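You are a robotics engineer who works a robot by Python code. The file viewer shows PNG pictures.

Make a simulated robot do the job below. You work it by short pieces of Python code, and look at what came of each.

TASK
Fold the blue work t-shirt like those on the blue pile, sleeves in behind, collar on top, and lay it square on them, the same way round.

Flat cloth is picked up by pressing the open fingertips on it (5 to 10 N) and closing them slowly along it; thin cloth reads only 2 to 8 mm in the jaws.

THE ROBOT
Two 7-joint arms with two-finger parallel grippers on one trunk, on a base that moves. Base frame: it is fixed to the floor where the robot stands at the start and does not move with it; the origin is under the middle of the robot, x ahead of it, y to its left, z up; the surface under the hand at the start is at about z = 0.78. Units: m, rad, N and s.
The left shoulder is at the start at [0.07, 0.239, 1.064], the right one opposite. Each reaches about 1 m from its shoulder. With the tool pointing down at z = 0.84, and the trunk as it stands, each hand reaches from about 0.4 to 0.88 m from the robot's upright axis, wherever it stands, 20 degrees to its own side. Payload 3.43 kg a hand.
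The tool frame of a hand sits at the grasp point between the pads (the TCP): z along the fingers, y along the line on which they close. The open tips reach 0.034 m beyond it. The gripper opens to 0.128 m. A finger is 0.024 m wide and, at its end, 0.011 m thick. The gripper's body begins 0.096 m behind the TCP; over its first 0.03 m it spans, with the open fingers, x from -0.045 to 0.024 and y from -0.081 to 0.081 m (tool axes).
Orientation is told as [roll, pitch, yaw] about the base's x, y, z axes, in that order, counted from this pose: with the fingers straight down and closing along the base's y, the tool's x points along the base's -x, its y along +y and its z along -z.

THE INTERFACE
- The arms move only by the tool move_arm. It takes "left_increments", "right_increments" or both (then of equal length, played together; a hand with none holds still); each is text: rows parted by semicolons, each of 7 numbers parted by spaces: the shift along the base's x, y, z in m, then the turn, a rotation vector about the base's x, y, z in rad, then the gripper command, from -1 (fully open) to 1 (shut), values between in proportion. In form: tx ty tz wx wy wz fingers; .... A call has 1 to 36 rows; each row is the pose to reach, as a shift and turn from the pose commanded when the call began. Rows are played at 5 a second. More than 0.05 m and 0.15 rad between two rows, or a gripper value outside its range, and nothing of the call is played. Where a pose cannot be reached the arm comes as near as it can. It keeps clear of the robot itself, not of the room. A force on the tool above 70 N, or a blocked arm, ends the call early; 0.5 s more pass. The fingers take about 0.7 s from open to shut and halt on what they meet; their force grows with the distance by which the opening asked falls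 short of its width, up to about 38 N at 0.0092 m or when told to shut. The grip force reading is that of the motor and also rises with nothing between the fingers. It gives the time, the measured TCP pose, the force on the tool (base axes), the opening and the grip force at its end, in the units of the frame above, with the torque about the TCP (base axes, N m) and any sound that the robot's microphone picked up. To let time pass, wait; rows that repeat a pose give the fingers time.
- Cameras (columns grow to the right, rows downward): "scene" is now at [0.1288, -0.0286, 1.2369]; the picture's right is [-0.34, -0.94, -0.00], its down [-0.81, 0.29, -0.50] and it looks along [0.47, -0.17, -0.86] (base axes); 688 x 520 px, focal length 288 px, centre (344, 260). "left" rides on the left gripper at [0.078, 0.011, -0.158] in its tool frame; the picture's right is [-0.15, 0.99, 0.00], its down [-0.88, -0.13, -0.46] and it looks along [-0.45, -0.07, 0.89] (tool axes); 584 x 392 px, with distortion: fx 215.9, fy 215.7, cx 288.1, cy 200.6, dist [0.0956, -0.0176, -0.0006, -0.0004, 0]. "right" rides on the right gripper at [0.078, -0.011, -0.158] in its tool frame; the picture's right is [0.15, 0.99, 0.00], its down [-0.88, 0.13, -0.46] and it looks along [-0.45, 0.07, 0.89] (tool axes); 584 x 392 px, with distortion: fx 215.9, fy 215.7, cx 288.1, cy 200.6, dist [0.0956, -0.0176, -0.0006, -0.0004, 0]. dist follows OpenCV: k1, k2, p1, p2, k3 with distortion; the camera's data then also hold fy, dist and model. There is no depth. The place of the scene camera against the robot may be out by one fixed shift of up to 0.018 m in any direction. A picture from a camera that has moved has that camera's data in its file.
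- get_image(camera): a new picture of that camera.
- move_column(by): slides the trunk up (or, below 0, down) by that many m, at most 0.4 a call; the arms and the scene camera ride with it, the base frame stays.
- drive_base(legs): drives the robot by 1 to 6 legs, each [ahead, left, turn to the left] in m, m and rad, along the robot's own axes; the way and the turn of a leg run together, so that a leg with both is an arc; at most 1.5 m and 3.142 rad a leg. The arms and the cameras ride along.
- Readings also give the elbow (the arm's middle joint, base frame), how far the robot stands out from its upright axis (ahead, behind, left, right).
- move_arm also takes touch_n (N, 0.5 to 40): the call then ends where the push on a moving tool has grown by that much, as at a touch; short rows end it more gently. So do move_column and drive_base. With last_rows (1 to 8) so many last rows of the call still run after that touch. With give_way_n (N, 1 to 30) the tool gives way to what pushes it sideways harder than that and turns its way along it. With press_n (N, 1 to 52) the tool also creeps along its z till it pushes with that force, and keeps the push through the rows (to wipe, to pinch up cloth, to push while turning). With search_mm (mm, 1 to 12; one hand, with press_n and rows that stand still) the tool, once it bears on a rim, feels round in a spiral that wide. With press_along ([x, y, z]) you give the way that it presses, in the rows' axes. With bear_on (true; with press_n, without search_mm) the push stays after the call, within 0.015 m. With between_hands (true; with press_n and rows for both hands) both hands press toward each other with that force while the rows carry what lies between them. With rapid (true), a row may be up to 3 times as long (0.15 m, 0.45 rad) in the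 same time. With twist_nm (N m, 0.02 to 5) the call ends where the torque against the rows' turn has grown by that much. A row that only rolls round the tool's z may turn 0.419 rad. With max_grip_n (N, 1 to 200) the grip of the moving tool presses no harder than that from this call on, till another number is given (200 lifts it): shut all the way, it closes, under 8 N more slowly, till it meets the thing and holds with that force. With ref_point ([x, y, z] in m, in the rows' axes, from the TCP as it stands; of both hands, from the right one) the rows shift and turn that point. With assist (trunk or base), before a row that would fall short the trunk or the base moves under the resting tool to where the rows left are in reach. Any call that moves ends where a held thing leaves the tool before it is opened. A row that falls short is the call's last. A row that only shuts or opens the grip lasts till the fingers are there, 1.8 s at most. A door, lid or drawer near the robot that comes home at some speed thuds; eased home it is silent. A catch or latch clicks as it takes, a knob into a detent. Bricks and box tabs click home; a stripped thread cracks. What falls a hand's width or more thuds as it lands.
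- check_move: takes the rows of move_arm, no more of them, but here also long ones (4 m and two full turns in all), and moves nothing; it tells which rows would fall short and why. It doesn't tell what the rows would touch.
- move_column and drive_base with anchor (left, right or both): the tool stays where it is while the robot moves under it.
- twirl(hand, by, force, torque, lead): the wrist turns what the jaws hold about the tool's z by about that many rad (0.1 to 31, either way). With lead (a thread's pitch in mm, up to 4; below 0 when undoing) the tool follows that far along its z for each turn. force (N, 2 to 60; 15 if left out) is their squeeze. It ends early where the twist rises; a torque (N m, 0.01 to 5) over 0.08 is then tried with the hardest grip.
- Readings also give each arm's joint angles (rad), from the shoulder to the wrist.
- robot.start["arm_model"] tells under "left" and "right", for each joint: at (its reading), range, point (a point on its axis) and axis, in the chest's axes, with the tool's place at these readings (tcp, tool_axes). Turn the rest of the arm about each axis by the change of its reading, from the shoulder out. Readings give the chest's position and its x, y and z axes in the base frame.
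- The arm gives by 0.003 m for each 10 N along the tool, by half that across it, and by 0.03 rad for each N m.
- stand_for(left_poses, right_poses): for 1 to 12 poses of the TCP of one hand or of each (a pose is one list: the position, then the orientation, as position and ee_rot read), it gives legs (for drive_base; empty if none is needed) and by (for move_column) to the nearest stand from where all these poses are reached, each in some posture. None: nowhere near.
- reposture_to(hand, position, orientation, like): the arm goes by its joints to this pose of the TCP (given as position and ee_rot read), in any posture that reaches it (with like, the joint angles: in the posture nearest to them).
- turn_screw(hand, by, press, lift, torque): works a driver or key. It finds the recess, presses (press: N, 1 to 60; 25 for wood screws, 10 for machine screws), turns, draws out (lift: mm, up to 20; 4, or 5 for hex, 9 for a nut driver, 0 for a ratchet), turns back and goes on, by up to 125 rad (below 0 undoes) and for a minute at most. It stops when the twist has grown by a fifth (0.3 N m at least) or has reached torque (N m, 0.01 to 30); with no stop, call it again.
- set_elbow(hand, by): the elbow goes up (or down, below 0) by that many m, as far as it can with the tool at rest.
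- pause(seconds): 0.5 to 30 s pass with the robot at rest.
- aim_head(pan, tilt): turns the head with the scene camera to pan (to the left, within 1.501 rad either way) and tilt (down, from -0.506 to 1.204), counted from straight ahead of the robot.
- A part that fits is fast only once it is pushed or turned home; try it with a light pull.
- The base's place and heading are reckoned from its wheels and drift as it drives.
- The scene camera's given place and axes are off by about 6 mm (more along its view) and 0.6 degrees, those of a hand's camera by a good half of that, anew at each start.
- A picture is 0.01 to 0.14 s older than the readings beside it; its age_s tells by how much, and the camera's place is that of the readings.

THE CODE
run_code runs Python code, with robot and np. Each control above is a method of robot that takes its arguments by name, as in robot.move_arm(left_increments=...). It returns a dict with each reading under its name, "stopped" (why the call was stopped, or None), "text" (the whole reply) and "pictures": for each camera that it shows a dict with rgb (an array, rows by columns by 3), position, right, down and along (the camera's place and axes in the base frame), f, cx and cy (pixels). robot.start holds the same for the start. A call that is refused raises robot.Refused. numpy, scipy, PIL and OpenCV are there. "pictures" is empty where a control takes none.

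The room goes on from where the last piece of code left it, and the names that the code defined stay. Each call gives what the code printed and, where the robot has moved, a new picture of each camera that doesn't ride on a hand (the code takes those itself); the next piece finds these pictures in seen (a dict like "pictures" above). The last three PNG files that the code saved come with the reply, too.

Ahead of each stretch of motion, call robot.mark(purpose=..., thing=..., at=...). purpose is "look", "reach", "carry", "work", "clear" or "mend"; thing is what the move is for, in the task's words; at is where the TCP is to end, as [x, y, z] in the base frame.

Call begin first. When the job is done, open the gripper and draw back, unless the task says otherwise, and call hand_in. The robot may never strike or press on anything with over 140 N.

Request:
begin()

```text
The code runs in /workdir/runs/start0.
time_s: 0.0
left_position: [0.5971, 0.0062, 1.1007]
left_ee_rot: [0.0, 0.002, 0.0]
left_force: [0.0, 0.0, 0.0]
left_torque: [0.0, 0.0, 0.0]
left_gripper_width: 0.1279
left_gripper_force: 0.1
left_joint angles: [2.126, 0.22, -1.688, 1.379, -1.042, 1.682, -1.984]
left_elbow: [0.433, 0.301, 1.285]
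right_position: [0.4433, -0.408, 1.0877]
right_ee_rot: [0.0, 0.004, 0.0]
right_force: [0.0, 0.0, 0.0]
right_torque: [0.0, 0.0, 0.0]
right_gripper_width: 0.1279
right_gripper_force: 0.0
right_joint angles: [-0.136, 2.269, 0.377, 1.972, 2.276, -1.464, 0.548]
right_elbow: [0.139, -0.56, 1.341]
trunk travel left (down, up): [-0.544, 0.396]
robot x, y, heading: [0.0023, -0.0012, -0.002]
stands out: [0.65, 0.3, 0.37, 0.65]
chest position: [0.0037, -0.0015, 1.0635]
chest axes: [[1.0, 0.0001, -0.0035], [-0.0001, 1.0, 0.0015], [0.0035, -0.0015, 1.0]]
head pan, tilt: [-0.346, 1.04]
at 0 s; pictures: scene
```

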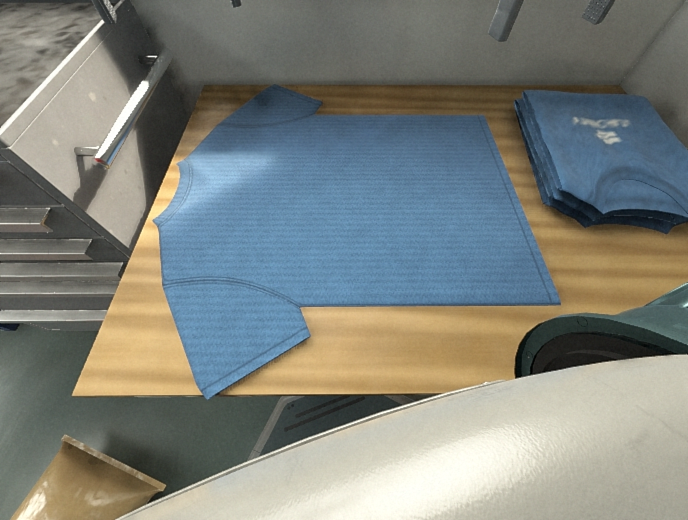

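```python
import numpy as np, cv2
from PIL import Image
print(robot.start.keys())
pics={}
for c in ['scene','left','right']:
    r=robot.get_image(camera=c)
    p=r['pictures'][c]; pics[c]=p
    print(c,{k:v for k,v in p.items() if k!='rgb'})
    im=Image.fromarray(p['rgb']); im=im.resize((im.width*2,im.height*2),Image.LANCZOS); im.save(f'{c}0.png')
print(robot.start['arm_model'])
print(robot.start['text'])
```

```text
dict_keys(['stopped', 'text', 'time_s', 'left_position', 'left_ee_rot', 'left_force', 'left_torque', 'left_gripper_width', 'left_gripper_force', 'left_joint angles', 'left_elbow', 'right_position', 'right_ee_rot', 'right_force', 'right_torque', 'right_gripper_width', 'right_gripper_force', 'right_joint angles', 'right_elbow', 'trunk travel left (down, up)', 'robot x, y, heading', 'stands out', 'chest position', 'chest axes', 'head pan, tilt', 'pictures', 'arm_model'])
scene {'position': array([ 0.1288, -0.0286,  1.2369]), 'right': array([-3.390e-01, -9.408e-01, -2.000e-04]), 'down': array([-0.8131,  0.2931, -0.503 ]), 'along': array([ 0.4732, -0.1704, -0.8643]), 'f': 287.6, 'cx': 344.0, 'cy': 260.0, 'age_s': 0.044}
left {'position': array([0.5196, 0.0176, 1.2582]), 'right': array([0.145 , 0.9894, 0.0013]), 'down': array([ 0.881 , -0.1297,  0.4549]), 'along': array([ 0.4503, -0.0649, -0.8905]), 'f': 215.9, 'cx': 288.1, 'cy': 200.6, 'fy': 215.7, 'dist': array([ 0.0956, -0.0176, -0.0006, -0.0004,  0.    ]), 'model': 'radial', 'age_s': 0.04}
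right {'position': array([ 0.3657, -0.4218,  1.2471]), 'right': array([-1.474e-01,  9.891e-01,  6.000e-04]), 'down': array([0.8817, 0.1312, 0.4531]), 'along': array([ 0.4482,  0.0673, -0.8914]), 'f': 215.9, 'cx': 288.1, 'cy': 200.6, 'fy': 215.7, 'dist': array([ 0.0956, -0.0176, -0.0006, -0.0004,  0.    ]), 'model': 'radial', 'age_s': 0.026}
{'left': {'at': [2.12633, 0.21956, -1.68843, 1.37846, -1.04214, 1.68215, -1.98461], 'range': [[-1.15192, 2.96706], [-0.40143, 2.56563], [-2.56563, 2.56563], [0.03491, 2.51327], [-2.86234, 2.86234], [-2.00713, 2.00713], [-3.00197, 3.00197]], 'point': [[0.0663, 0.1648, 0.0004], [0.0663, 0.241, 0.0002], [0.1727, 0.2691, 0.0667], [0.4288, 0.303, 0.2224], [0.4968, 0.218, 0.2513], [0.5881, 0.0098, 0.2776], [0.5884, 0.0097, 0.2226]], 'axis': [[0.0, -1.0, 0.0015], [-0.5303, 0.0012, 0.8478], [-0.8275, -0.2185, -0.5173], [0.505, 0.1132, -0.8557], [-0.3991, 0.9096, -0.1152], [0.9155, 0.4023, 0.0041], [-0.0054, 0.0021, 1.0]], 'slides': [False, False, False, False, False, False, False], 'tcp': [0.5894, 0.0093, 0.0416], 'tool_axes': [[-1.0, -0.0001, -0.0054], [-0.0001, 1.0, -0.0021], [0.0054, -0.0021, -1.0]]}, 'right': {'at': [-0.13701, 2.26823, 0.37751, 1.97205, 2.27591, -1.46416, 0.54786], 'range': [[-1.15192, 2.96706], [-0.40143, 2.56563], [-2.56563, 2.56563], [0.03491, 2.51327], [-2.86234, 2.86234], [-2.00713, 2.00713], [-3.00197, 3.00197]], 'point': [[0.0663, -0.1617, 0.0008], [0.0663, -0.2379, 0.0009], [0.0773, -0.3363, 0.0829], [0.1342, -0.5581, 0.2792], [0.2405, -0.5224, 0.289], [0.4349, -0.4041, 0.2648], [0.4351, -0.4043, 0.2098]], 'axis': [[0.0, -1.0, 0.0015], [-0.9911, 0.0002, 0.1331], [0.0855, -0.7656, 0.6376], [-0.2704, 0.5981, 0.7544], [0.8494, 0.5171, -0.1055], [0.5204, -0.8539, 0.0045], [0.0032, -0.0033, -1.0]], 'slides': [False, False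, False, False, False, False, False], 'tcp': [0.4357, -0.4049, 0.0288], 'tool_axes': [[-1.0, 0.0005, -0.0032], [0.0005, 1.0, -0.0033], [0.0032, -0.0033, -1.0]]}}
time_s: 0.0
left_position: [0.5971, 0.0062, 1.1007]
left_ee_rot: [0.0, 0.002, 0.0]
left_force: [0.0, 0.0, 0.0]
left_torque: [0.0, 0.0, 0.0]
left_gripper_width: 0.1279
left_gripper_force: 0.1
left_joint angles: [2.126, 0.22, -1.688, 1.379, -1.042, 1.682, -1.984]
left_elbow: [0.433, 0.301, 1.285]
right_position: [0.4433, -0.408, 1.0877]
right_ee_rot: [0.0, 0.004, 0.0]
right_force: [0.0, 0.0, 0.0]
right_torque: [0.0, 0.0, 0.0]
right_gripper_width: 0.1279
right_gripper_force: 0.0
right_joint angles: [-0.136, 2.269, 0.377, 1.972, 2.276, -1.464, 0.548]
right_elbow: [0.139, -0.56, 1.341]
trunk travel left (down, up): [-0.544, 0.396]
robot x, y, heading: [0.0023, -0.0012, -0.002]
stands out: [0.65, 0.3, 0.37, 0.65]
chest position: [0.0037, -0.0015, 1.0635]
chest axes: [[1.0, 0.0001, -0.0035], [-0.0001, 1.0, 0.0015], [0.0035, -0.0015, 1.0]]
head pan, tilt: [-0.346, 1.04]
at 0 s; pictures: scene0.png, left0.png, right0.png
```

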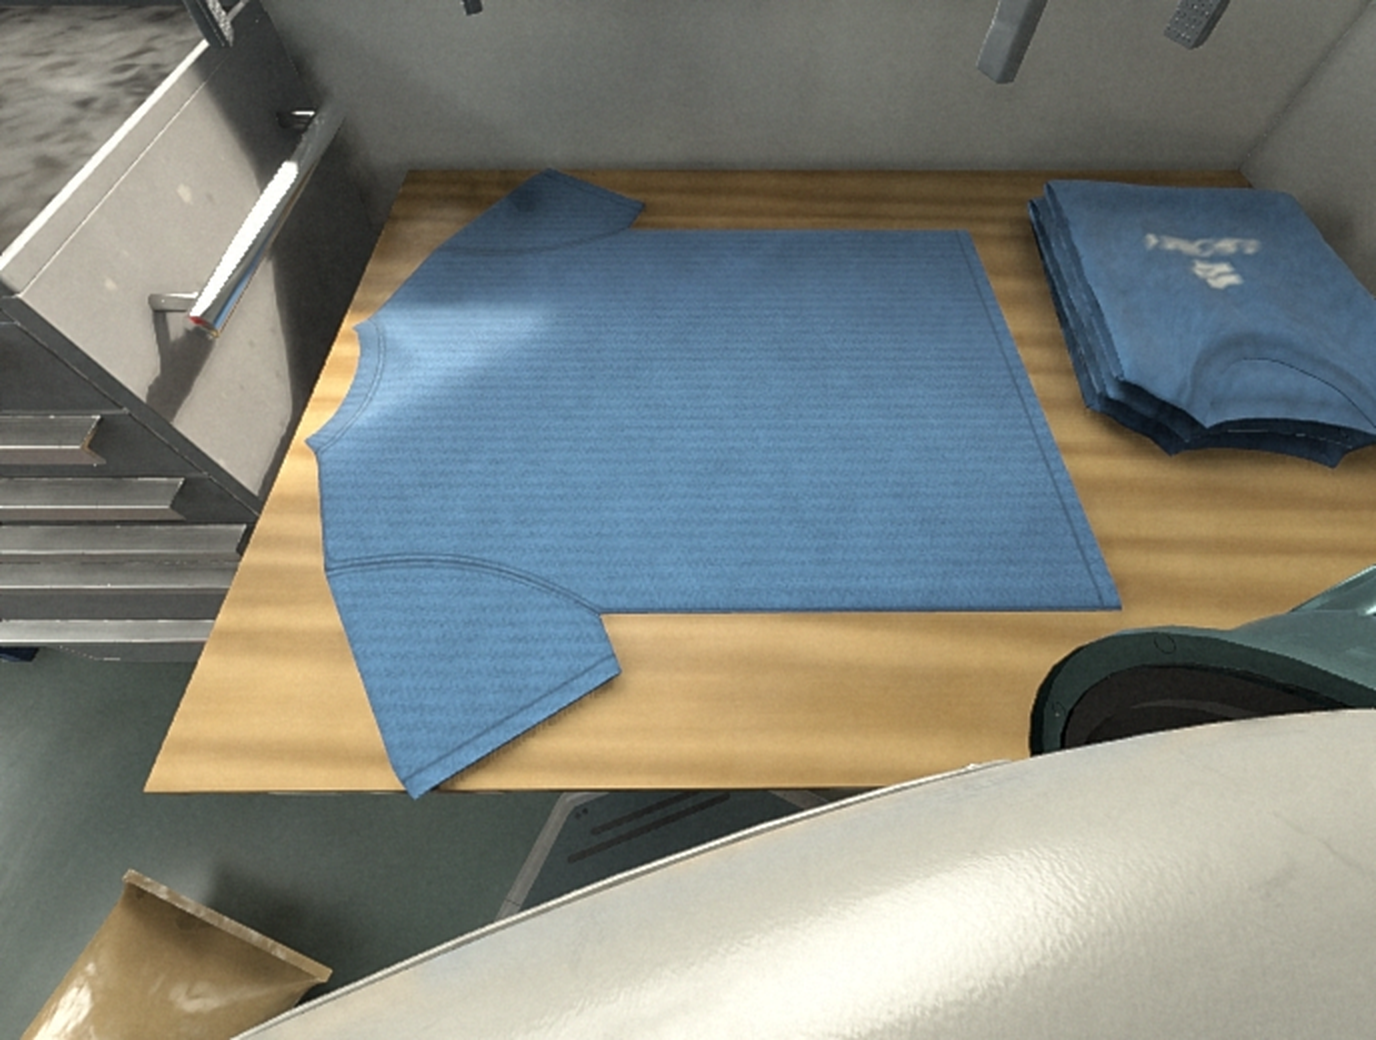

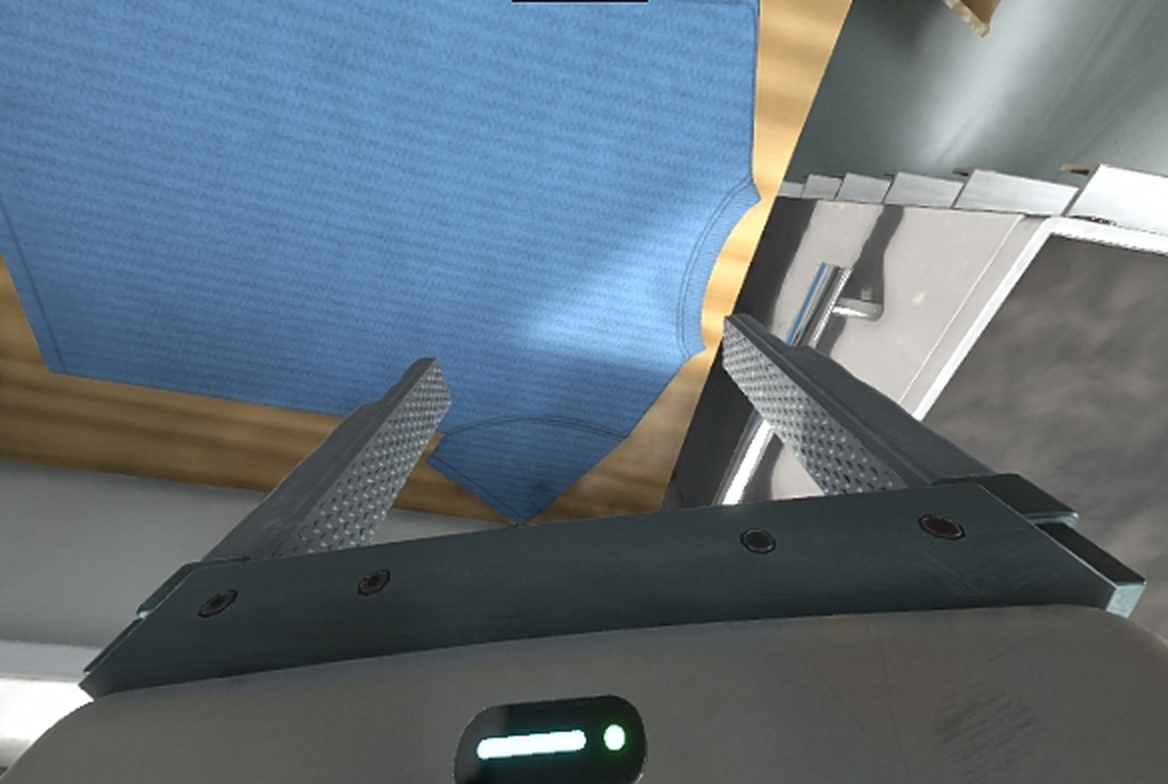

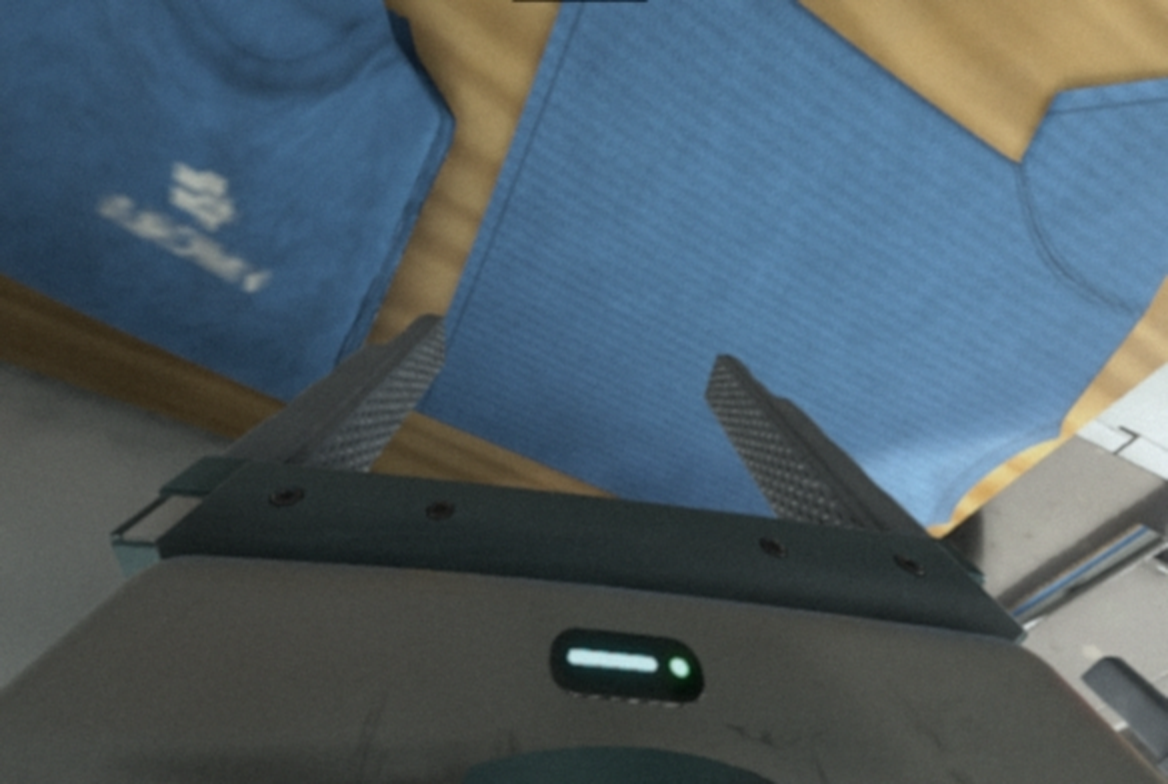

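```python
def ray(p,u,v):
    if 'dist' in p:
        K=np.array([[p['f'],0,p['cx']],[0,p['fy'],p['cy']],[0,0,1]])
        xy=cv2.undistortPoints(np.array([[[u,v]]],float),K,np.array(p['dist']))[0,0]
    else: xy=[(u-p['cx'])/p['f'],(v-p['cy'])/p['f']]
    d=p['right']*xy[0]+p['down']*xy[1]+p['along']
    return d/np.linalg.norm(d)
def hit(p,u,v,z=0.78):
    d=ray(p,u,v); o=p['position']
    return o+d*(z-o[2])/d[2]
def proj(p,P):
    P=np.asarray(P,float); q=P-p['position']
    x=q@p['right'];y=q@p['down'];z=q@p['along']
    z=np.where(z>1e-3,z,np.nan)
    x=x/z;y=y/z
    if 'dist' in p:
        k1,k2,p1,p2,k3=p['dist']; r2=x*x+y*y
        r2=np.where(r2<4.5,r2,np.nan)
        s=1+k1*r2+k2*r2**2
        xd=x*s+2*p1*x*y+p2*(r2+2*x*x); yd=y*s+p1*(r2+2*y*y)+2*p2*x*y
        return np.stack([xd*p['f']+p['cx'],yd*p['fy']+p['cy']],-1)
    return np.stack([x*p['f']+p['cx'],y*p['f']+p['cy']],-1)
def tri(obs):
    A=np.zeros((3,3));b=np.zeros(3)
    for p,u,v in obs:
        d=ray(p,u,v);M=np.eye(3)-np.outer(d,d);A+=M;b+=M@p['position']
    X=np.linalg.solve(A,b)
    return X,[np.round(proj(p,X)-[u,v],1) for p,u,v in obs]
S,L,R=pics['scene'],pics['left'],pics['right']
for n,(u,v) in dict(tNL=(146,792),tN2=(1000,789),tFL=(408,170),tFR=(1242,171),hemN=(1121,608),hemF=(970,231),pitN=(601,613),pitF=(632,229),colN=(305,441),colF=(355,326),shN=(328,572),shF=(440,248),slN1=(415,798),slN2=(621,672),slF1=(549,169),slF2=(645,205)).items():
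    print(n,np.round(hit(S,u/2,v/2),3))
print(tri([(S,305/2,441/2),(L,760/2,203/2)]))
print(tri([(S,355/2,326/2),(L,706/2,350/2)]))
print(tri([(S,970/2,231/2),(L,50/2,372/2),(R,420/2,411/2)]))
print(tri([(S,601/2,613/2),(R,1021/2,162/2)]))
print(tri([(S,621/2,672/2),(R,1058/2,90/2)]))
print(tri([(S,645/2,205/2),(L,428/2,461/2)]))
print('logo',tri([(S,1217/2,274/2),(R,202/2,195/2)]))
print('pile sh',tri([(S,1118/2,378/2),(R,449/2,113/2)]))
```

```text
tNL [0.298 0.326 0.78 ]
tN2 [ 0.091 -0.254  0.78 ]
tFL [1.056 0.061 0.78 ]
tFR [ 0.652 -1.053  0.78 ]
hemN [ 0.174 -0.433  0.78 ]
hemF [ 0.663 -0.61   0.78 ]
pitN [ 0.319 -0.019  0.78 ]
pitF [ 0.816 -0.199  0.78 ]
colN [0.595 0.21  0.78 ]
colF [0.75  0.153 0.78 ]
shN [0.436 0.195 0.78 ]
shF [0.861 0.042 0.78 ]
slN1 [0.228 0.144 0.78 ]
slN2 [ 0.265 -0.021  0.78 ]
slF1 [ 0.991 -0.129  0.78 ]
slF2 [ 0.861 -0.231  0.78 ]
(array([0.56794761, 0.19033624, 0.80511261]), [array([ 3.8, -0.5]), array([ 3.7, -1.1])])
(array([0.70298237, 0.13595781, 0.81404708]), [array([ 1.5, -0.2]), array([ 1.4, -0.3])])
(array([ 0.63300562, -0.56849046,  0.80100359]), [array([-3.9,  2.6]), array([-5.8, -0.8]), array([-1.5,  1.2])])
(array([ 0.31249575, -0.02326038,  0.77795057]), [array([3.5, 3. ]), array([1.3, 4.2])])
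(array([ 0.26053595, -0.02475145,  0.77440189]), [array([3.5, 2.9]), array([0.8, 4.5])])
(array([ 0.79938075, -0.21005604,  0.81635375]), [array([-1.3,  1.2]), array([-1.8,  0.8])])
logo (array([ 0.42645815, -0.70403978,  0.85843696]), [array([-0.8, -0.1]), array([-0.9, -0.9])])
pile sh (array([ 0.34342522, -0.51824256,  0.85541565]), [array([1.8, 0.5]), array([1.1, 2.3])])
at 0 s; pictures: none, as the robot has not moved
```

```python
robot.mark(purpose="look",thing="blue pile",at=[0.4433,-0.408,1.0877])
r=robot.aim_head(pan=-0.95,tilt=0.85)
print(r['text'])
S1=robot.get_image(camera='scene')['pictures']['scene']
print({k:v for k,v in S1.items() if k!='rgb'})
def save(p,name,s=2,box=None):
    im=Image.fromarray(p['rgb'] if isinstance(p,dict) else p)
    if box: im=im.crop(box)
    im.resize((int(im.width*s),int(im.height*s)),Image.LANCZOS).save(name)
save(S1,'s1.png')
```

```text
time_s: 1.4
left_position: [0.5971, 0.0059, 1.1007]
left_ee_rot: [0.002, 0.002, 0.0]
left_force: [0.0, 0.1, 0.1]
left_torque: [-0.02, 0.0, 0.0]
left_gripper_width: 0.1279
left_gripper_force: 0.1
left_joint angles: [2.126, 0.218, -1.688, 1.377, -1.042, 1.684, -1.984]
left_elbow: [0.433, 0.301, 1.285]
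right_position: [0.4439, -0.4078, 1.0875]
right_ee_rot: [0.0, 0.005, 0.0]
right_force: [0.2, 0.2, 0.3]
right_torque: [-0.03, 0.03, 0.0]
right_gripper_width: 0.1279
right_gripper_force: 0.1
right_joint angles: [-0.14, 2.269, 0.379, 1.97, 2.278, -1.464, 0.546]
right_elbow: [0.14, -0.56, 1.341]
trunk travel left (down, up): [-0.544, 0.396]
robot x, y, heading: [0.0023, -0.0012, -0.002]
stands out: [0.65, 0.3, 0.37, 0.65]
chest position: [0.0037, -0.0016, 1.0635]
chest axes: [[1.0, 0.0001, -0.0035], [-0.0001, 1.0, 0.0015], [0.0035, -0.0015, 1.0]]
head pan, tilt: [-0.948, 0.852]
{'position': array([ 0.1091, -0.0781,  1.2533]), 'right': array([-0.8124, -0.5831,  0.002 ]), 'down': array([-0.4407,  0.6119, -0.6568]), 'along': array([ 0.3818, -0.5345, -0.7541]), 'f': 287.6, 'cx': 344.0, 'cy': 260.0, 'age_s': 0.042}
at 1 s; pictures: scene, s1.png
```

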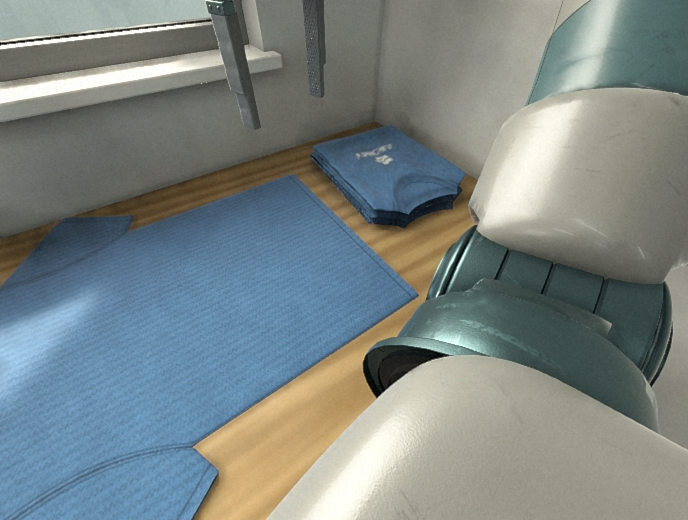

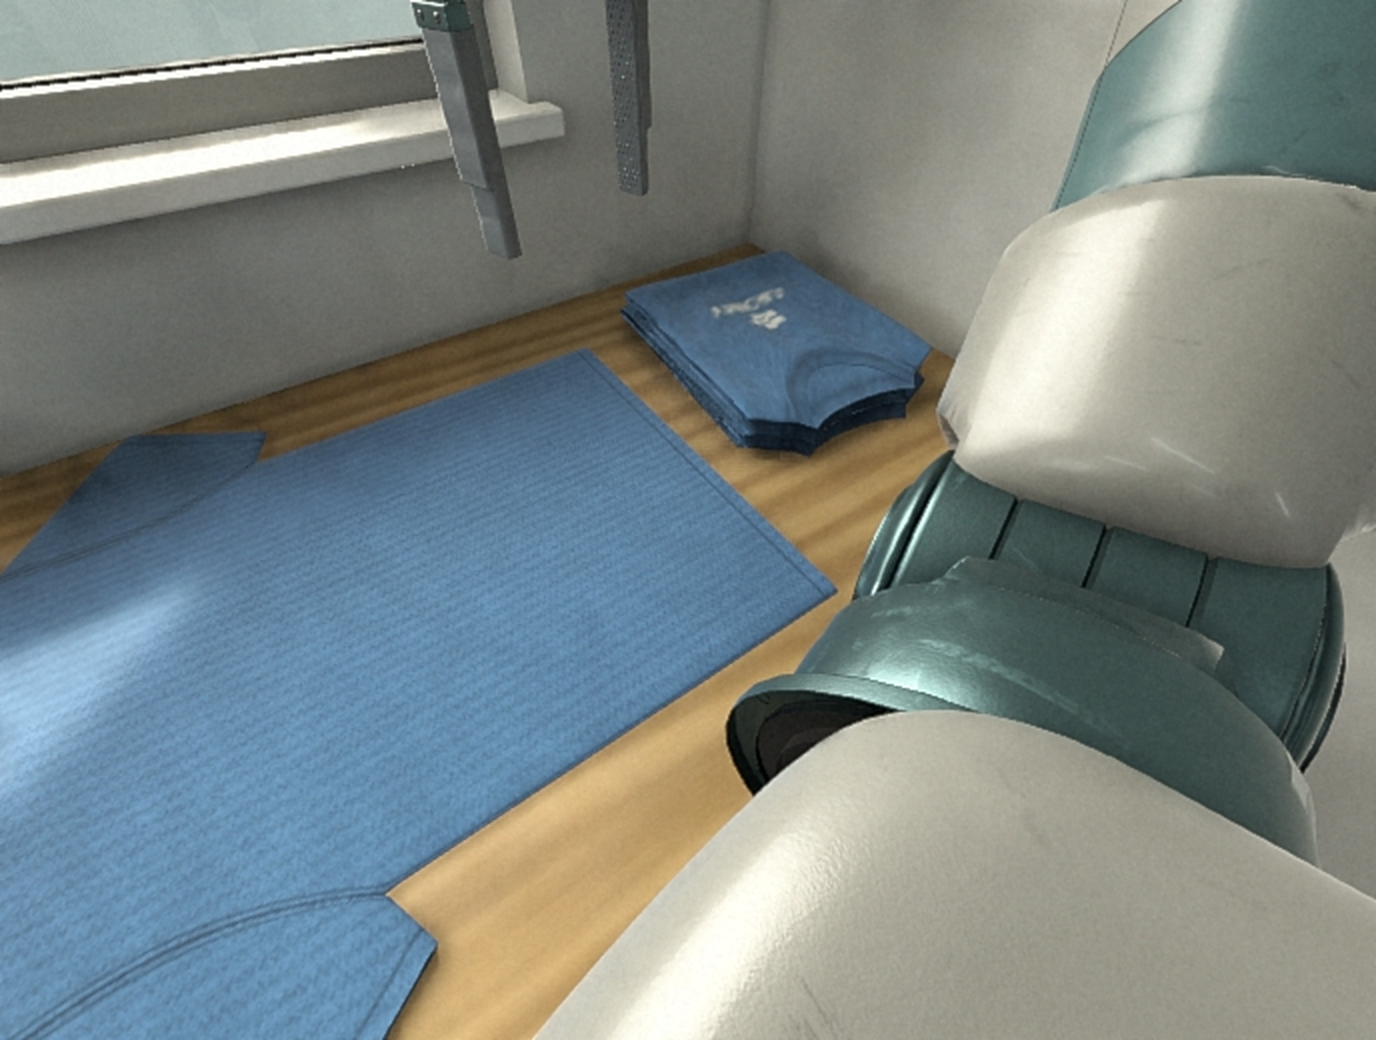

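```python
def avg(cam,n=6):
    ps=[robot.get_image(camera=cam)['pictures'][cam] for _ in range(n)]
    p=dict(ps[-1]); p['rgb']=np.mean([q['rgb'].astype(float) for q in ps],0).round().astype(np.uint8); return p
S1=avg('scene'); R=avg('right'); L=avg('left')
save(S1,'a.png',7,(295,110,485,240))
save(S,'b.png',7,(500,75,688,245))
save(R,'c.png',5,(0,0,292,230))
```

```text
at 1 s; pictures: a.png, b.png, c.png
```

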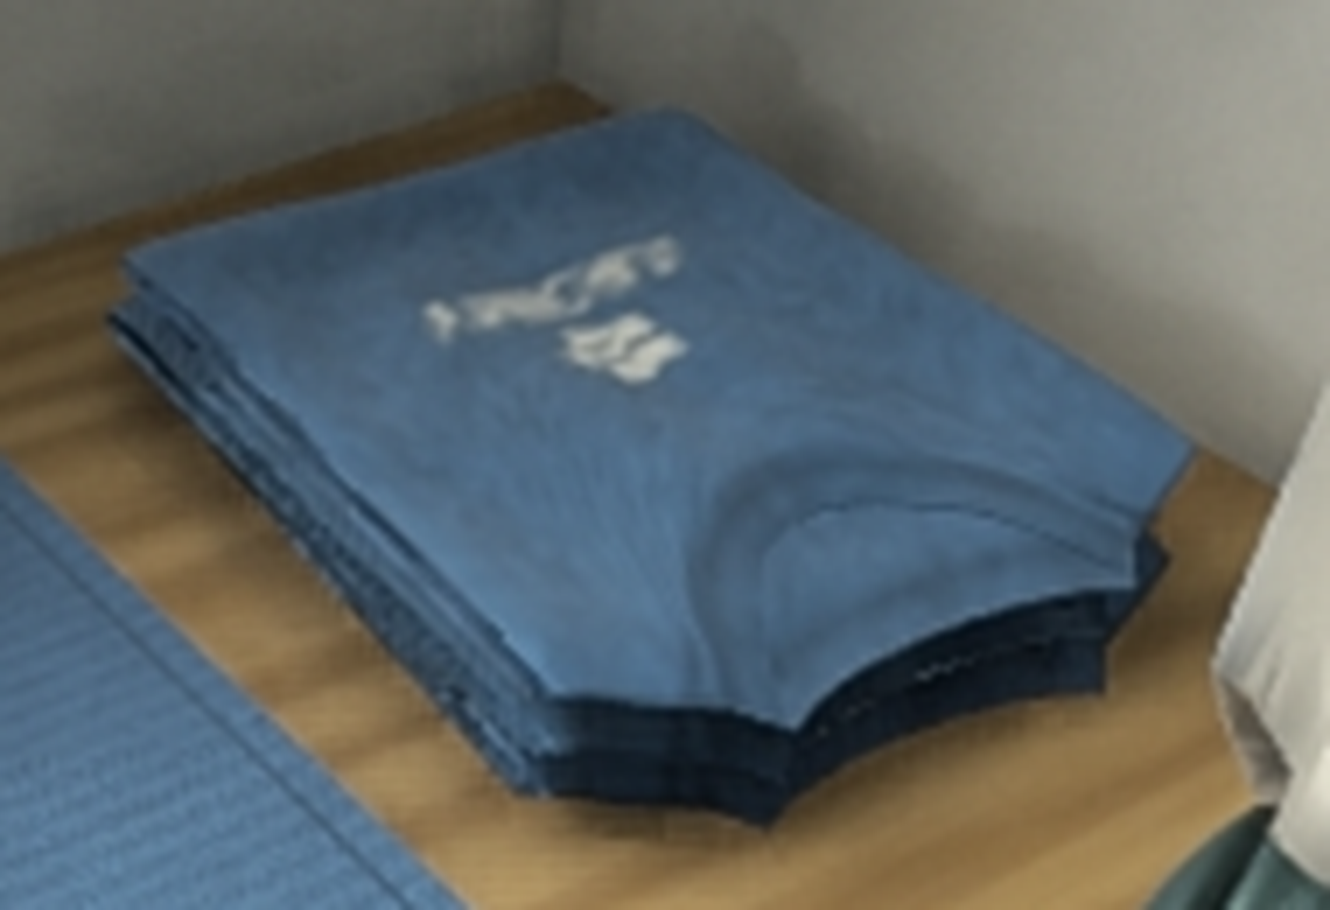

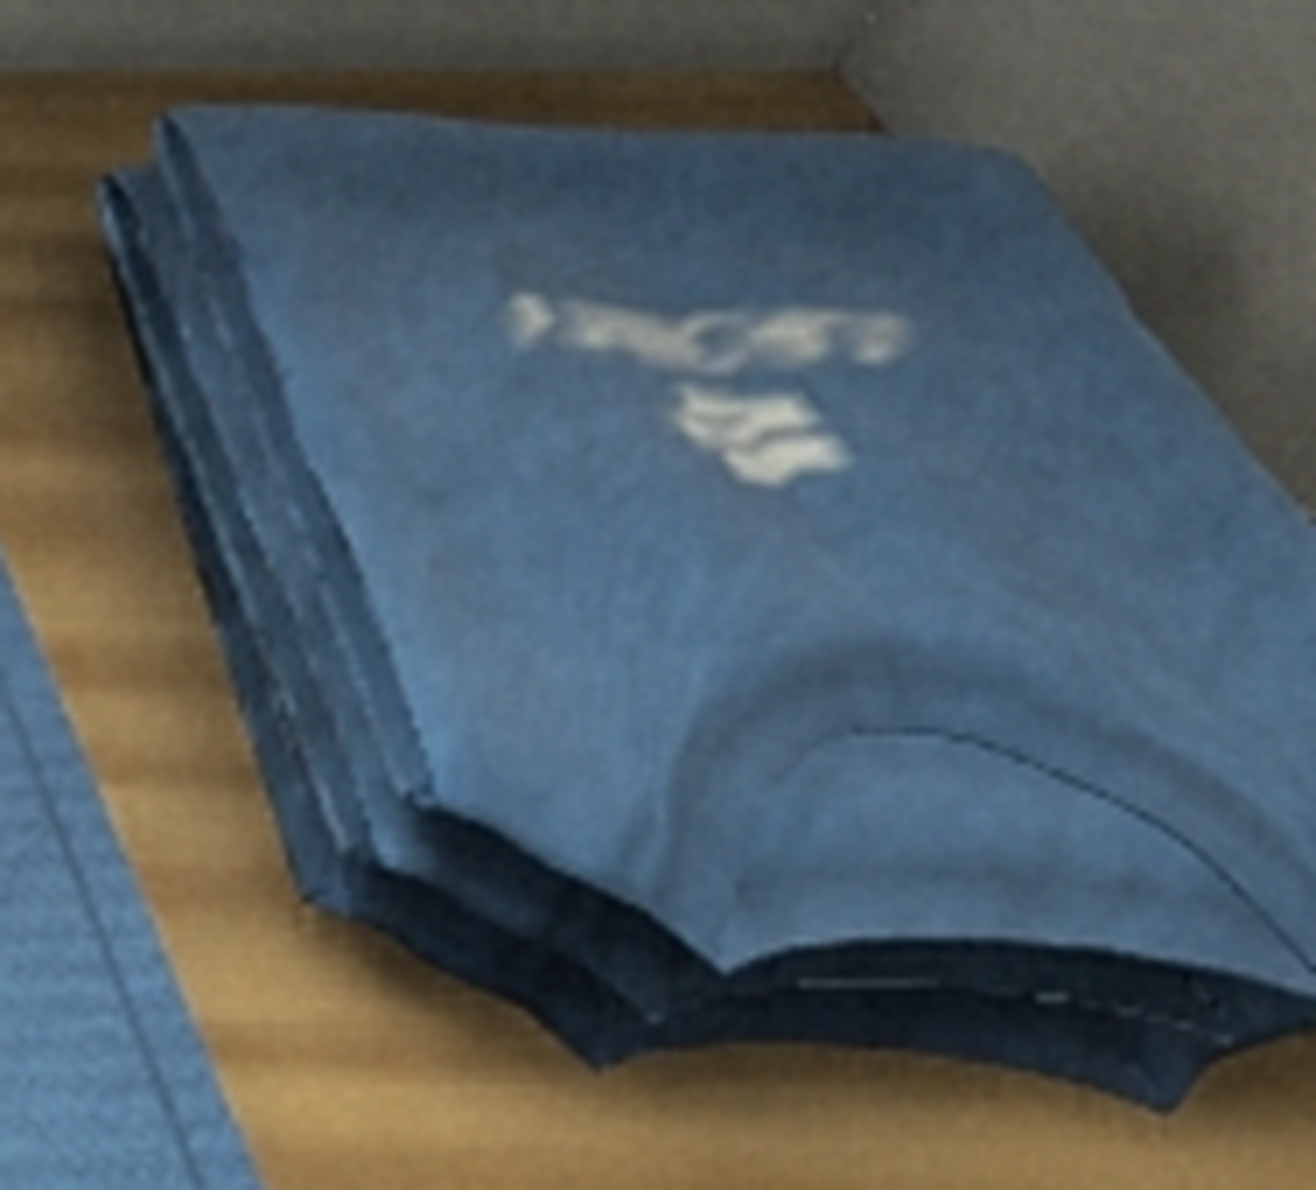

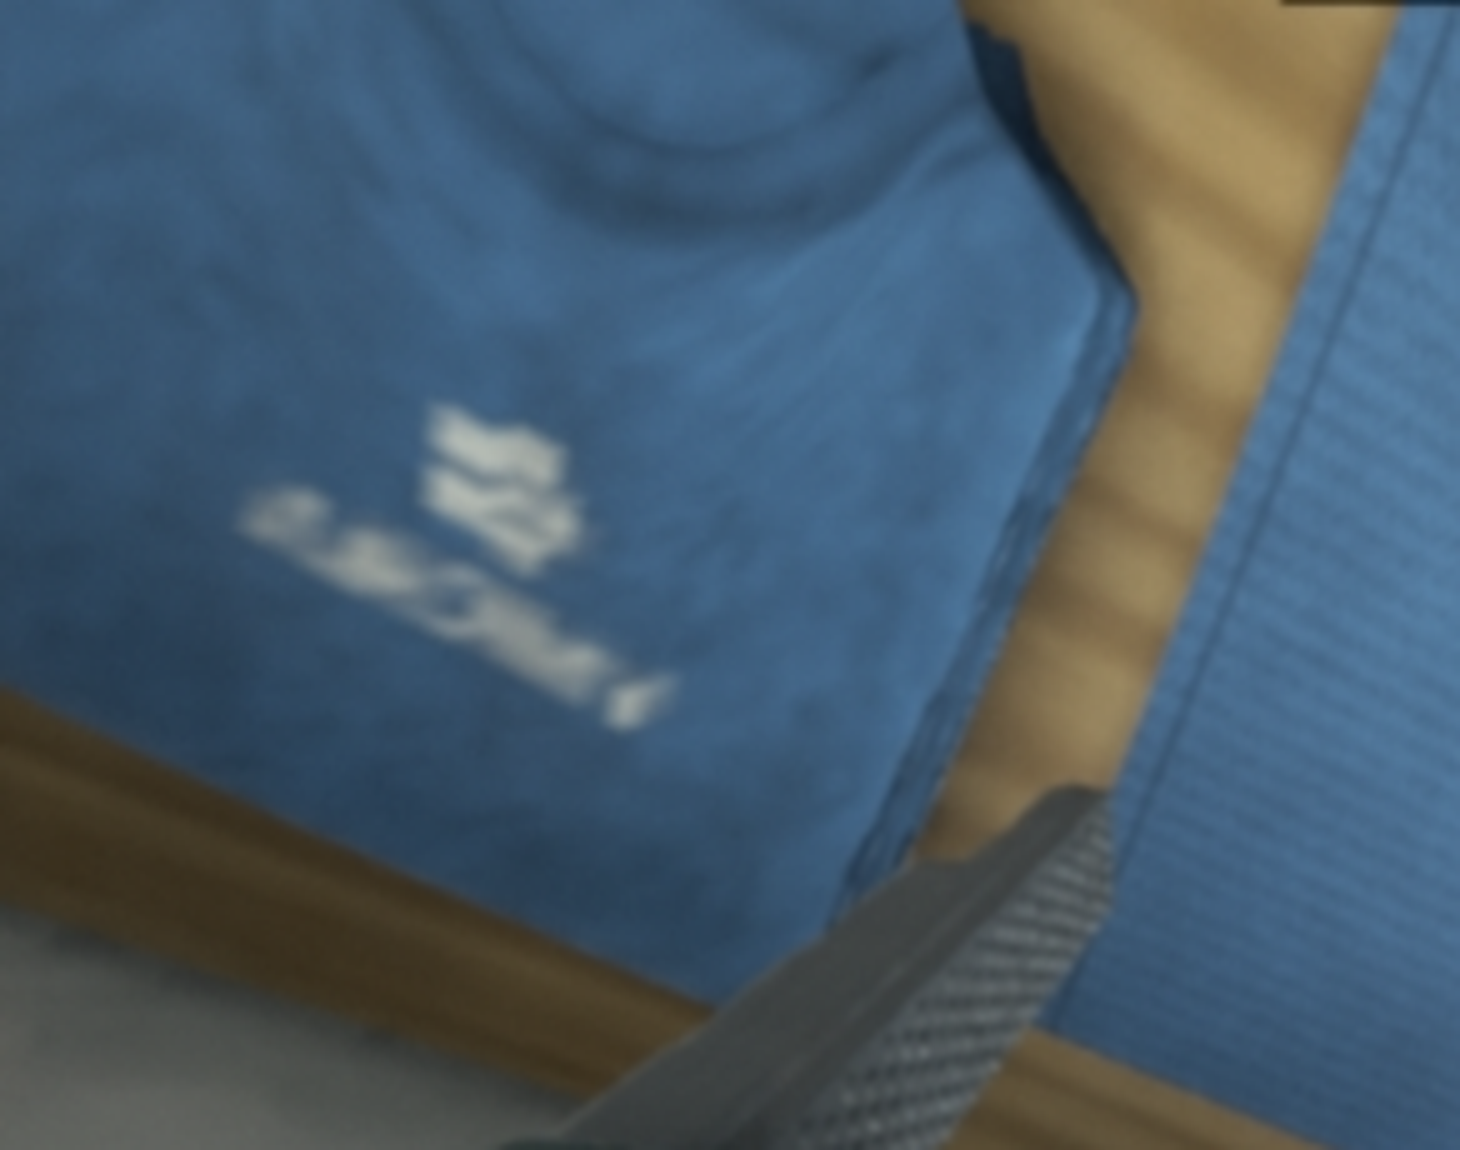

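```python
from PIL import ImageDraw
def montage(items,name,half=12,s=10,cols=6):
    n=len(items);rows=(n+cols-1)//cols;W=2*half*s
    M=Image.new('RGB',(cols*W,rows*W))
    for i,(lab,p,u,v) in enumerate(items):
        u0=int(round(u))-half;v0=int(round(v))-half
        im=Image.fromarray(p['rgb']).crop((u0,v0,u0+2*half,v0+2*half)).resize((W,W),Image.BICUBIC)
        d=ImageDraw.Draw(im);x=(u-u0)*s;y=(v-v0)*s
        d.ellipse((x-3,y-3,x+3,y+3),outline=(255,0,0));d.text((2,2),lab,fill=(255,255,0));d.rectangle((0,0,W-1,W-1),outline=(0,0,0))
        M.paste(im,((i%cols)*W,(i//cols)*W))
    M.save(name)
obs={'hemN':{'S':(560.5,304),'S1':(418.5,295.5)},
'hemF':{'S':(485,115.5),'S1':(295.5,175),'L':(25,186),'R':(210,205.5)},
'pitN':{'S':(300.5,306.5),'S1':(193.5,447),'R':(510.5,81)},
'pitF':{'S':(316,114.5),'S1':(129.5,231)},
'colN':{'S':(152.5,220.5),'L':(380,101.5)},
'colF':{'S':(177.5,163),'L':(353,175)},
'shF':{'S':(220,124),'L':(314,218.5)},
'slN2':{'S':(310.5,336),'S1':(219,472),'R':(529,45)},
'slF1':{'S':(274.5,84.5),'S1':(66,217.5),'L':(260,263)},
'slF2':{'S':(322.5,102.5),'S1':(133,216.5),'L':(214,230.5)}}
cams={'S':S,'S1':S1,'L':L,'R':R}
montage([(k+' '+c,cams[c],*uv) for k,o in obs.items() for c,uv in o.items()],'a.png')
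save(S1,'b.png',8,(220,50,340,140))
save(S,'c.png',8,(470,0,630,60))
```

```text
at 1 s; pictures: a.png, b.png, c.png
```

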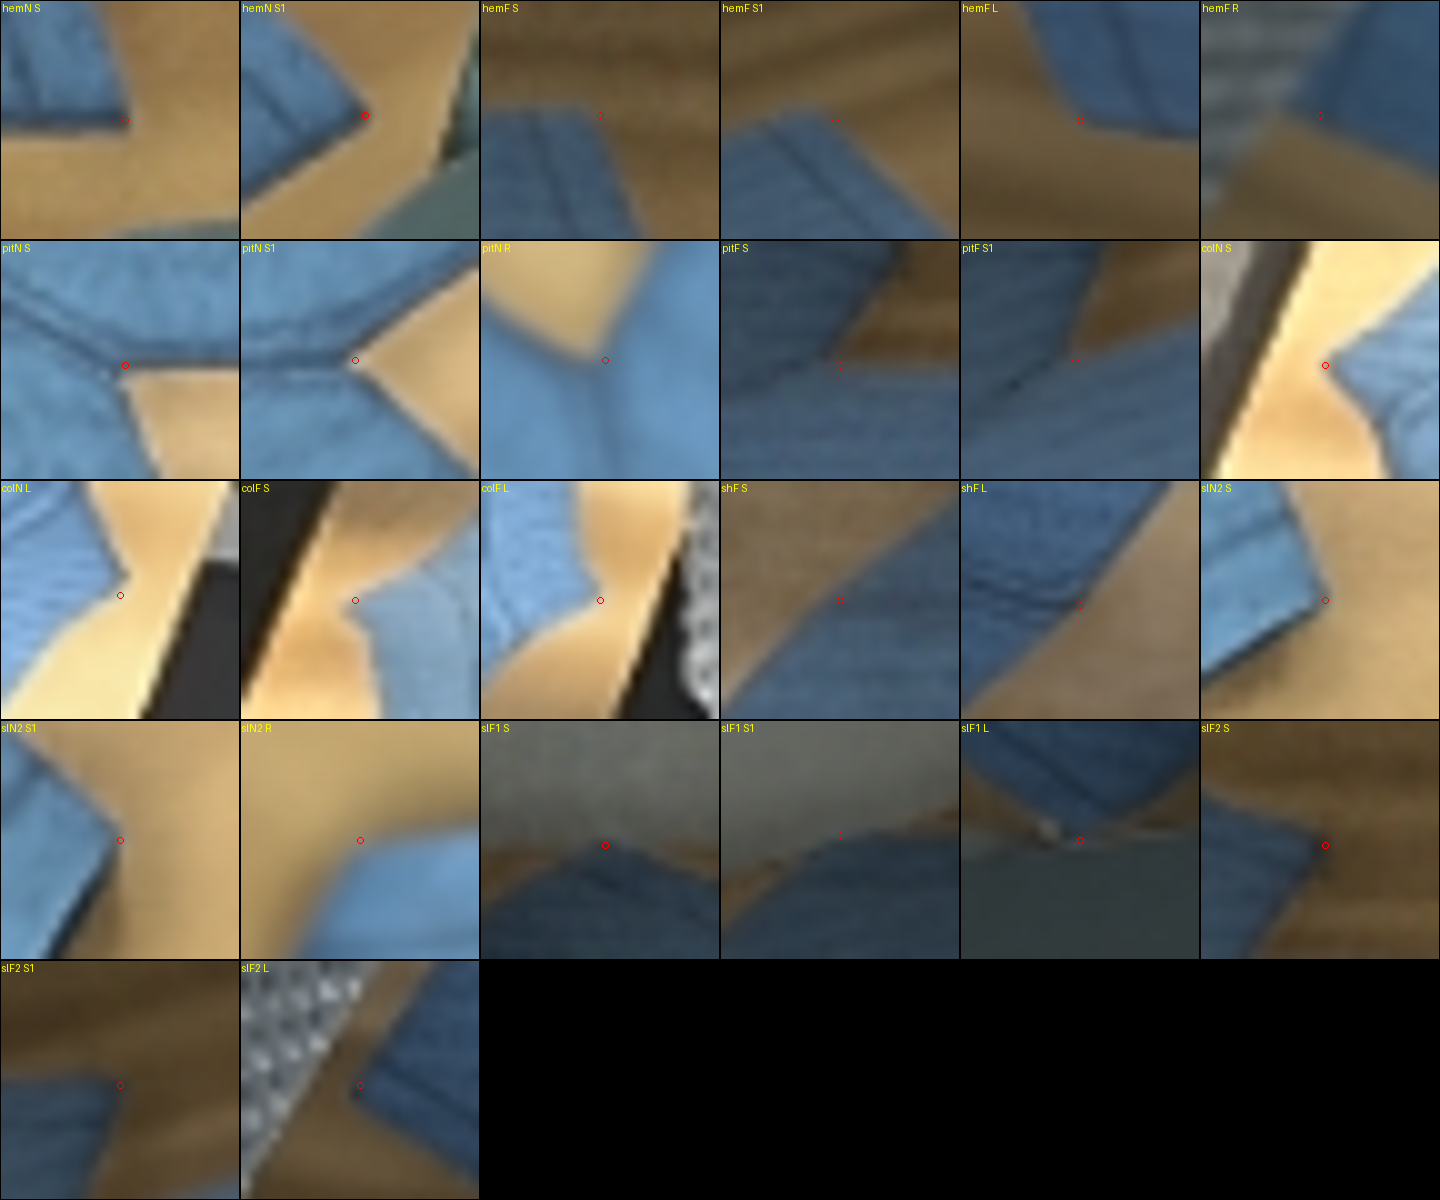

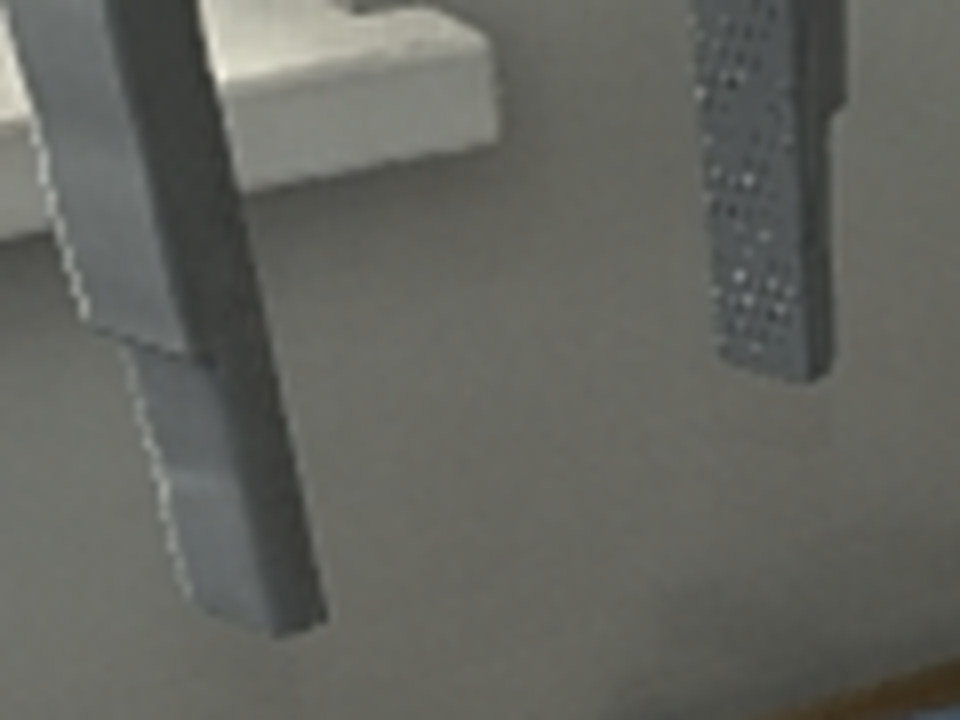

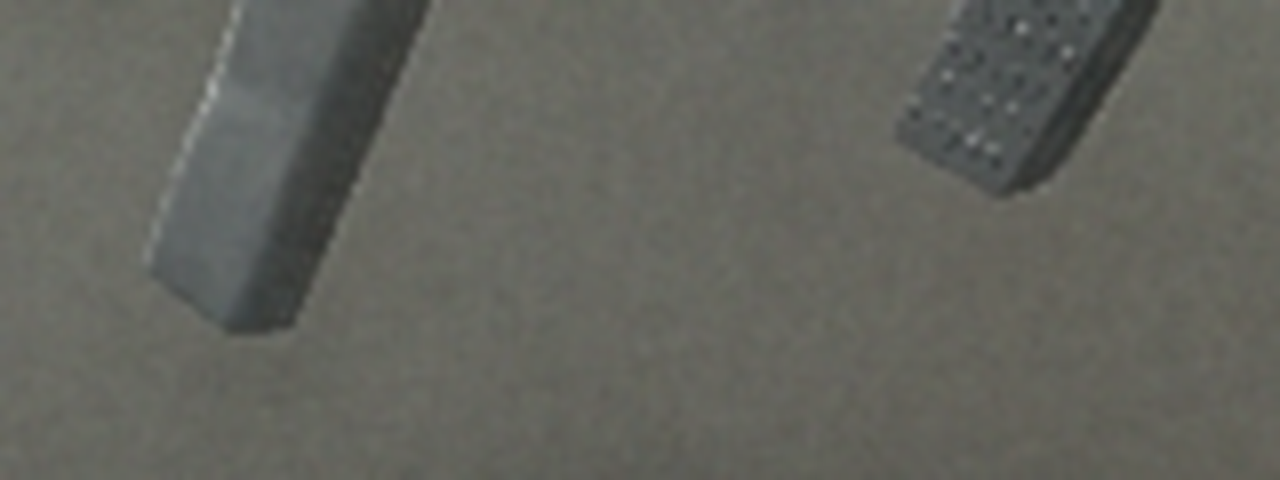

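```python
from scipy.optimize import least_squares
from scipy.spatial.transform import Rotation as Rot
obs={'hemN':{'S':(560.7,304),'S1':(418.8,295.5)},
'hemF':{'S':(484,114.7),'S1':(293.5,173.7),'L':(24.7,186),'R':(206,204.3)},
'pitN':{'S':(300.0,307),'S1':(193.2,447),'R':(509.3,81.3)},
'pitF':{'S':(313.8,114.6),'S1':(128.5,231)},
'colN':{'S':(152.5,220.3),'L':(380.8,100)},
'colF':{'S':(176.2,163),'L':(353.3,175)},
'slN2':{'S':(310.5,336),'S1':(219,471.3),'R':(528,45.7)},
'slF2':{'S':(322.7,101.7),'S1':(133,215.7),'L':(213,231.3)}}
obs3={'logo1':{'S':(500+770/7,75+484/7),'S1':(295+638/7,110+382/7),'R':(435/5,405/5)},
'logoL':{'S':(500+527/7,75+320/7),'S1':(295+438/7,110+320/7),'R':(630/5,703/5)},
'logoR':{'S':(500+880/7,75+335/7),'S1':(295+660/7,110+257/7),'R':(285/5,515/5)},
'pshL':{'S':(500+432/7,75+795/7),'S1':(295+552/7,110+697/7),'R':(1100/5,285/5)},
'neck':{'S':(500+900/7,75+732/7),'R':(690/5,150/5)}}
del obs3['neck']; del obs3['logo1']
obs3['logoC']={'S':(500+760/7,75+432/7),'S1':(295+622/7,110+348/7),'R':(500/5,487/5)}
T=np.array([0.4436,-0.4079,1.0876]); zt=-0.034
known=[('S1',T+[-0.012,0.075,zt],(220+275/8,50+638/8)),('S1',T+[-0.012,0.064,zt],(220+328/8,50+624/8)),('S1',T+[0.012,0.075,zt],(220+192/8,50+603/8)),
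('S1',T+[-0.012,-0.064,zt],(220+805/8,50+385/8)),('S1',T+[0.012,-0.064,zt],(220+720/8,50+362/8)),
('S',T+[-0.012,0.075,zt],(470+228/8,336/8)),('S',T+[-0.012,0.064,zt],(470+295/8,326/8)),('S',T+[0.012,0.075,zt],(470+147/8,270/8)),
('S',T+[-0.012,-0.064,zt],(470+1002/8,198/8)),('S',T+[0.012,-0.064,zt],(470+895/8,138/8))]
def adj(p,dp,dc,w):
    q=dict(p);B=np.stack([p['right'],p['down'],p['along']],1)
    q['position']=p['position']+dp+B@dc
    B2=B@Rot.from_rotvec(w).as_matrix();q['right'],q['down'],q['along']=B2.T
    return q
def mk(x):
    return {'S':adj(S,x[0:3],x[3:6],x[6:9]),'S1':adj(S1,x[0:3],x[3:6],x[6:9]),'L':adj(L,0,x[9:12],x[12:15]),'R':adj(R,0,x[15:18],x[18:21])}
def res(x):
    C=mk(x);z=x[21];o=[]
    i=22
    for k,ob in obs.items():
        P=np.r_[x[i:i+2],z];i+=2
        for c,uv in ob.items(): o+=list((proj(C[c],P)-uv)/0.7)
    for k,ob in obs3.items():
        P=x[i:i+3];i+=3
        for c,uv in ob.items(): o+=list((proj(C[c],P)-uv)/0.8)
    for c,P,uv in known: o+=list((proj(C[c],P)-uv)/1.2)
    o+=list(x[0:3]/0.01)+list(x[3:6]/0.005)+list(x[6:9]/0.008)+list(x[9:12]/0.003)+list(x[12:15]/0.005)+list(x[15:18]/0.003)+list(x[18:21]/0.005)+[(z-0.785)/0.01]
    return np.array(o)
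x0=np.r_[np.zeros(21),0.785,np.concatenate([hit(S,*o['S'])[:2] for o in obs.values()]),np.concatenate([hit(S,*o['S'],z=0.84) for o in obs3.values()])]
so=least_squares(res,x0);X=so.x
np.set_printoptions(precision=4,suppress=True,linewidth=150)
print(X[:22],np.sqrt(np.mean(so.fun**2)));print(np.round(so.fun,1))
C=mk(X);z0=X[21]
a=hit(C['S'],73,396,z0-0.004);b=hit(C['S'],400,394.8,z0-0.004);c_=hit(C['S'],204,85,z0-.004);d_=hit(C['S'],620,85,z0-.004)
print(np.arctan2(*(a-b)[:2]),np.arctan2(*(c_-d_)[:2]))
print(X[22+16:].reshape(-1,3))
```

```text
[-0.0063 -0.009  -0.0149 -0.0043 -0.0027  0.0092 -0.0046 -0.0004 -0.006  -0.0007 -0.0012  0.0019  0.0005  0.0006 -0.0011  0.0009  0.0025 -0.0019
 -0.0006  0.0059  0.0017  0.782 ] 0.6199375694179428
[-0.1  0.3 -0.1 -0.4 -1.4  0.3 -1.4  0.4  0.1 -0.5 -2.1 -1.  -0.2  0.  -0.3 -0.9  0.6 -0.6  0.6 -0.7 -0.3  0.8 -0.4 -0.1 -0.4 -0.1 -0.3 -0.4 -0.3
 -0.3 -0.  -0.1  0.2  0.1  0.1  0.1  0.   0.2  0.8  0.6  0.6  0.8  0.1 -0.2  0.5  0.3  0.1  0.2  0.   0.2  0.3 -0.3  0.1  0.1  1.5  1.2  0.3 -0.4
  0.7  1.4 -0.3 -0.   0.2 -0.2 -0.  -0.1  1.1  0.8  0.6 -0.3 -0.3  0.4  0.2  0.2 -0.5 -0.3  0.6  0.4  0.3  0.2 -0.8 -0.5 -0.2 -0.3 -0.7 -0.9 -0.6
 -0.9 -1.5 -0.9 -0.5  1.8 -0.6 -0.1 -0.8 -0.2 -0.4  0.6  0.1  0.1 -0.2  0.3  0.8 -0.6 -0.1  1.2  0.3 -0.3]
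0.3368554862073312 0.3359464216241081
[[ 0.4999 -0.6953  0.8305]
 [ 0.4546 -0.7849  0.8337]
 [ 0.3442 -0.5276  0.8339]
 [ 0.4337 -0.7205  0.8311]]
at 1 s; pictures: none, as the robot has not moved
```

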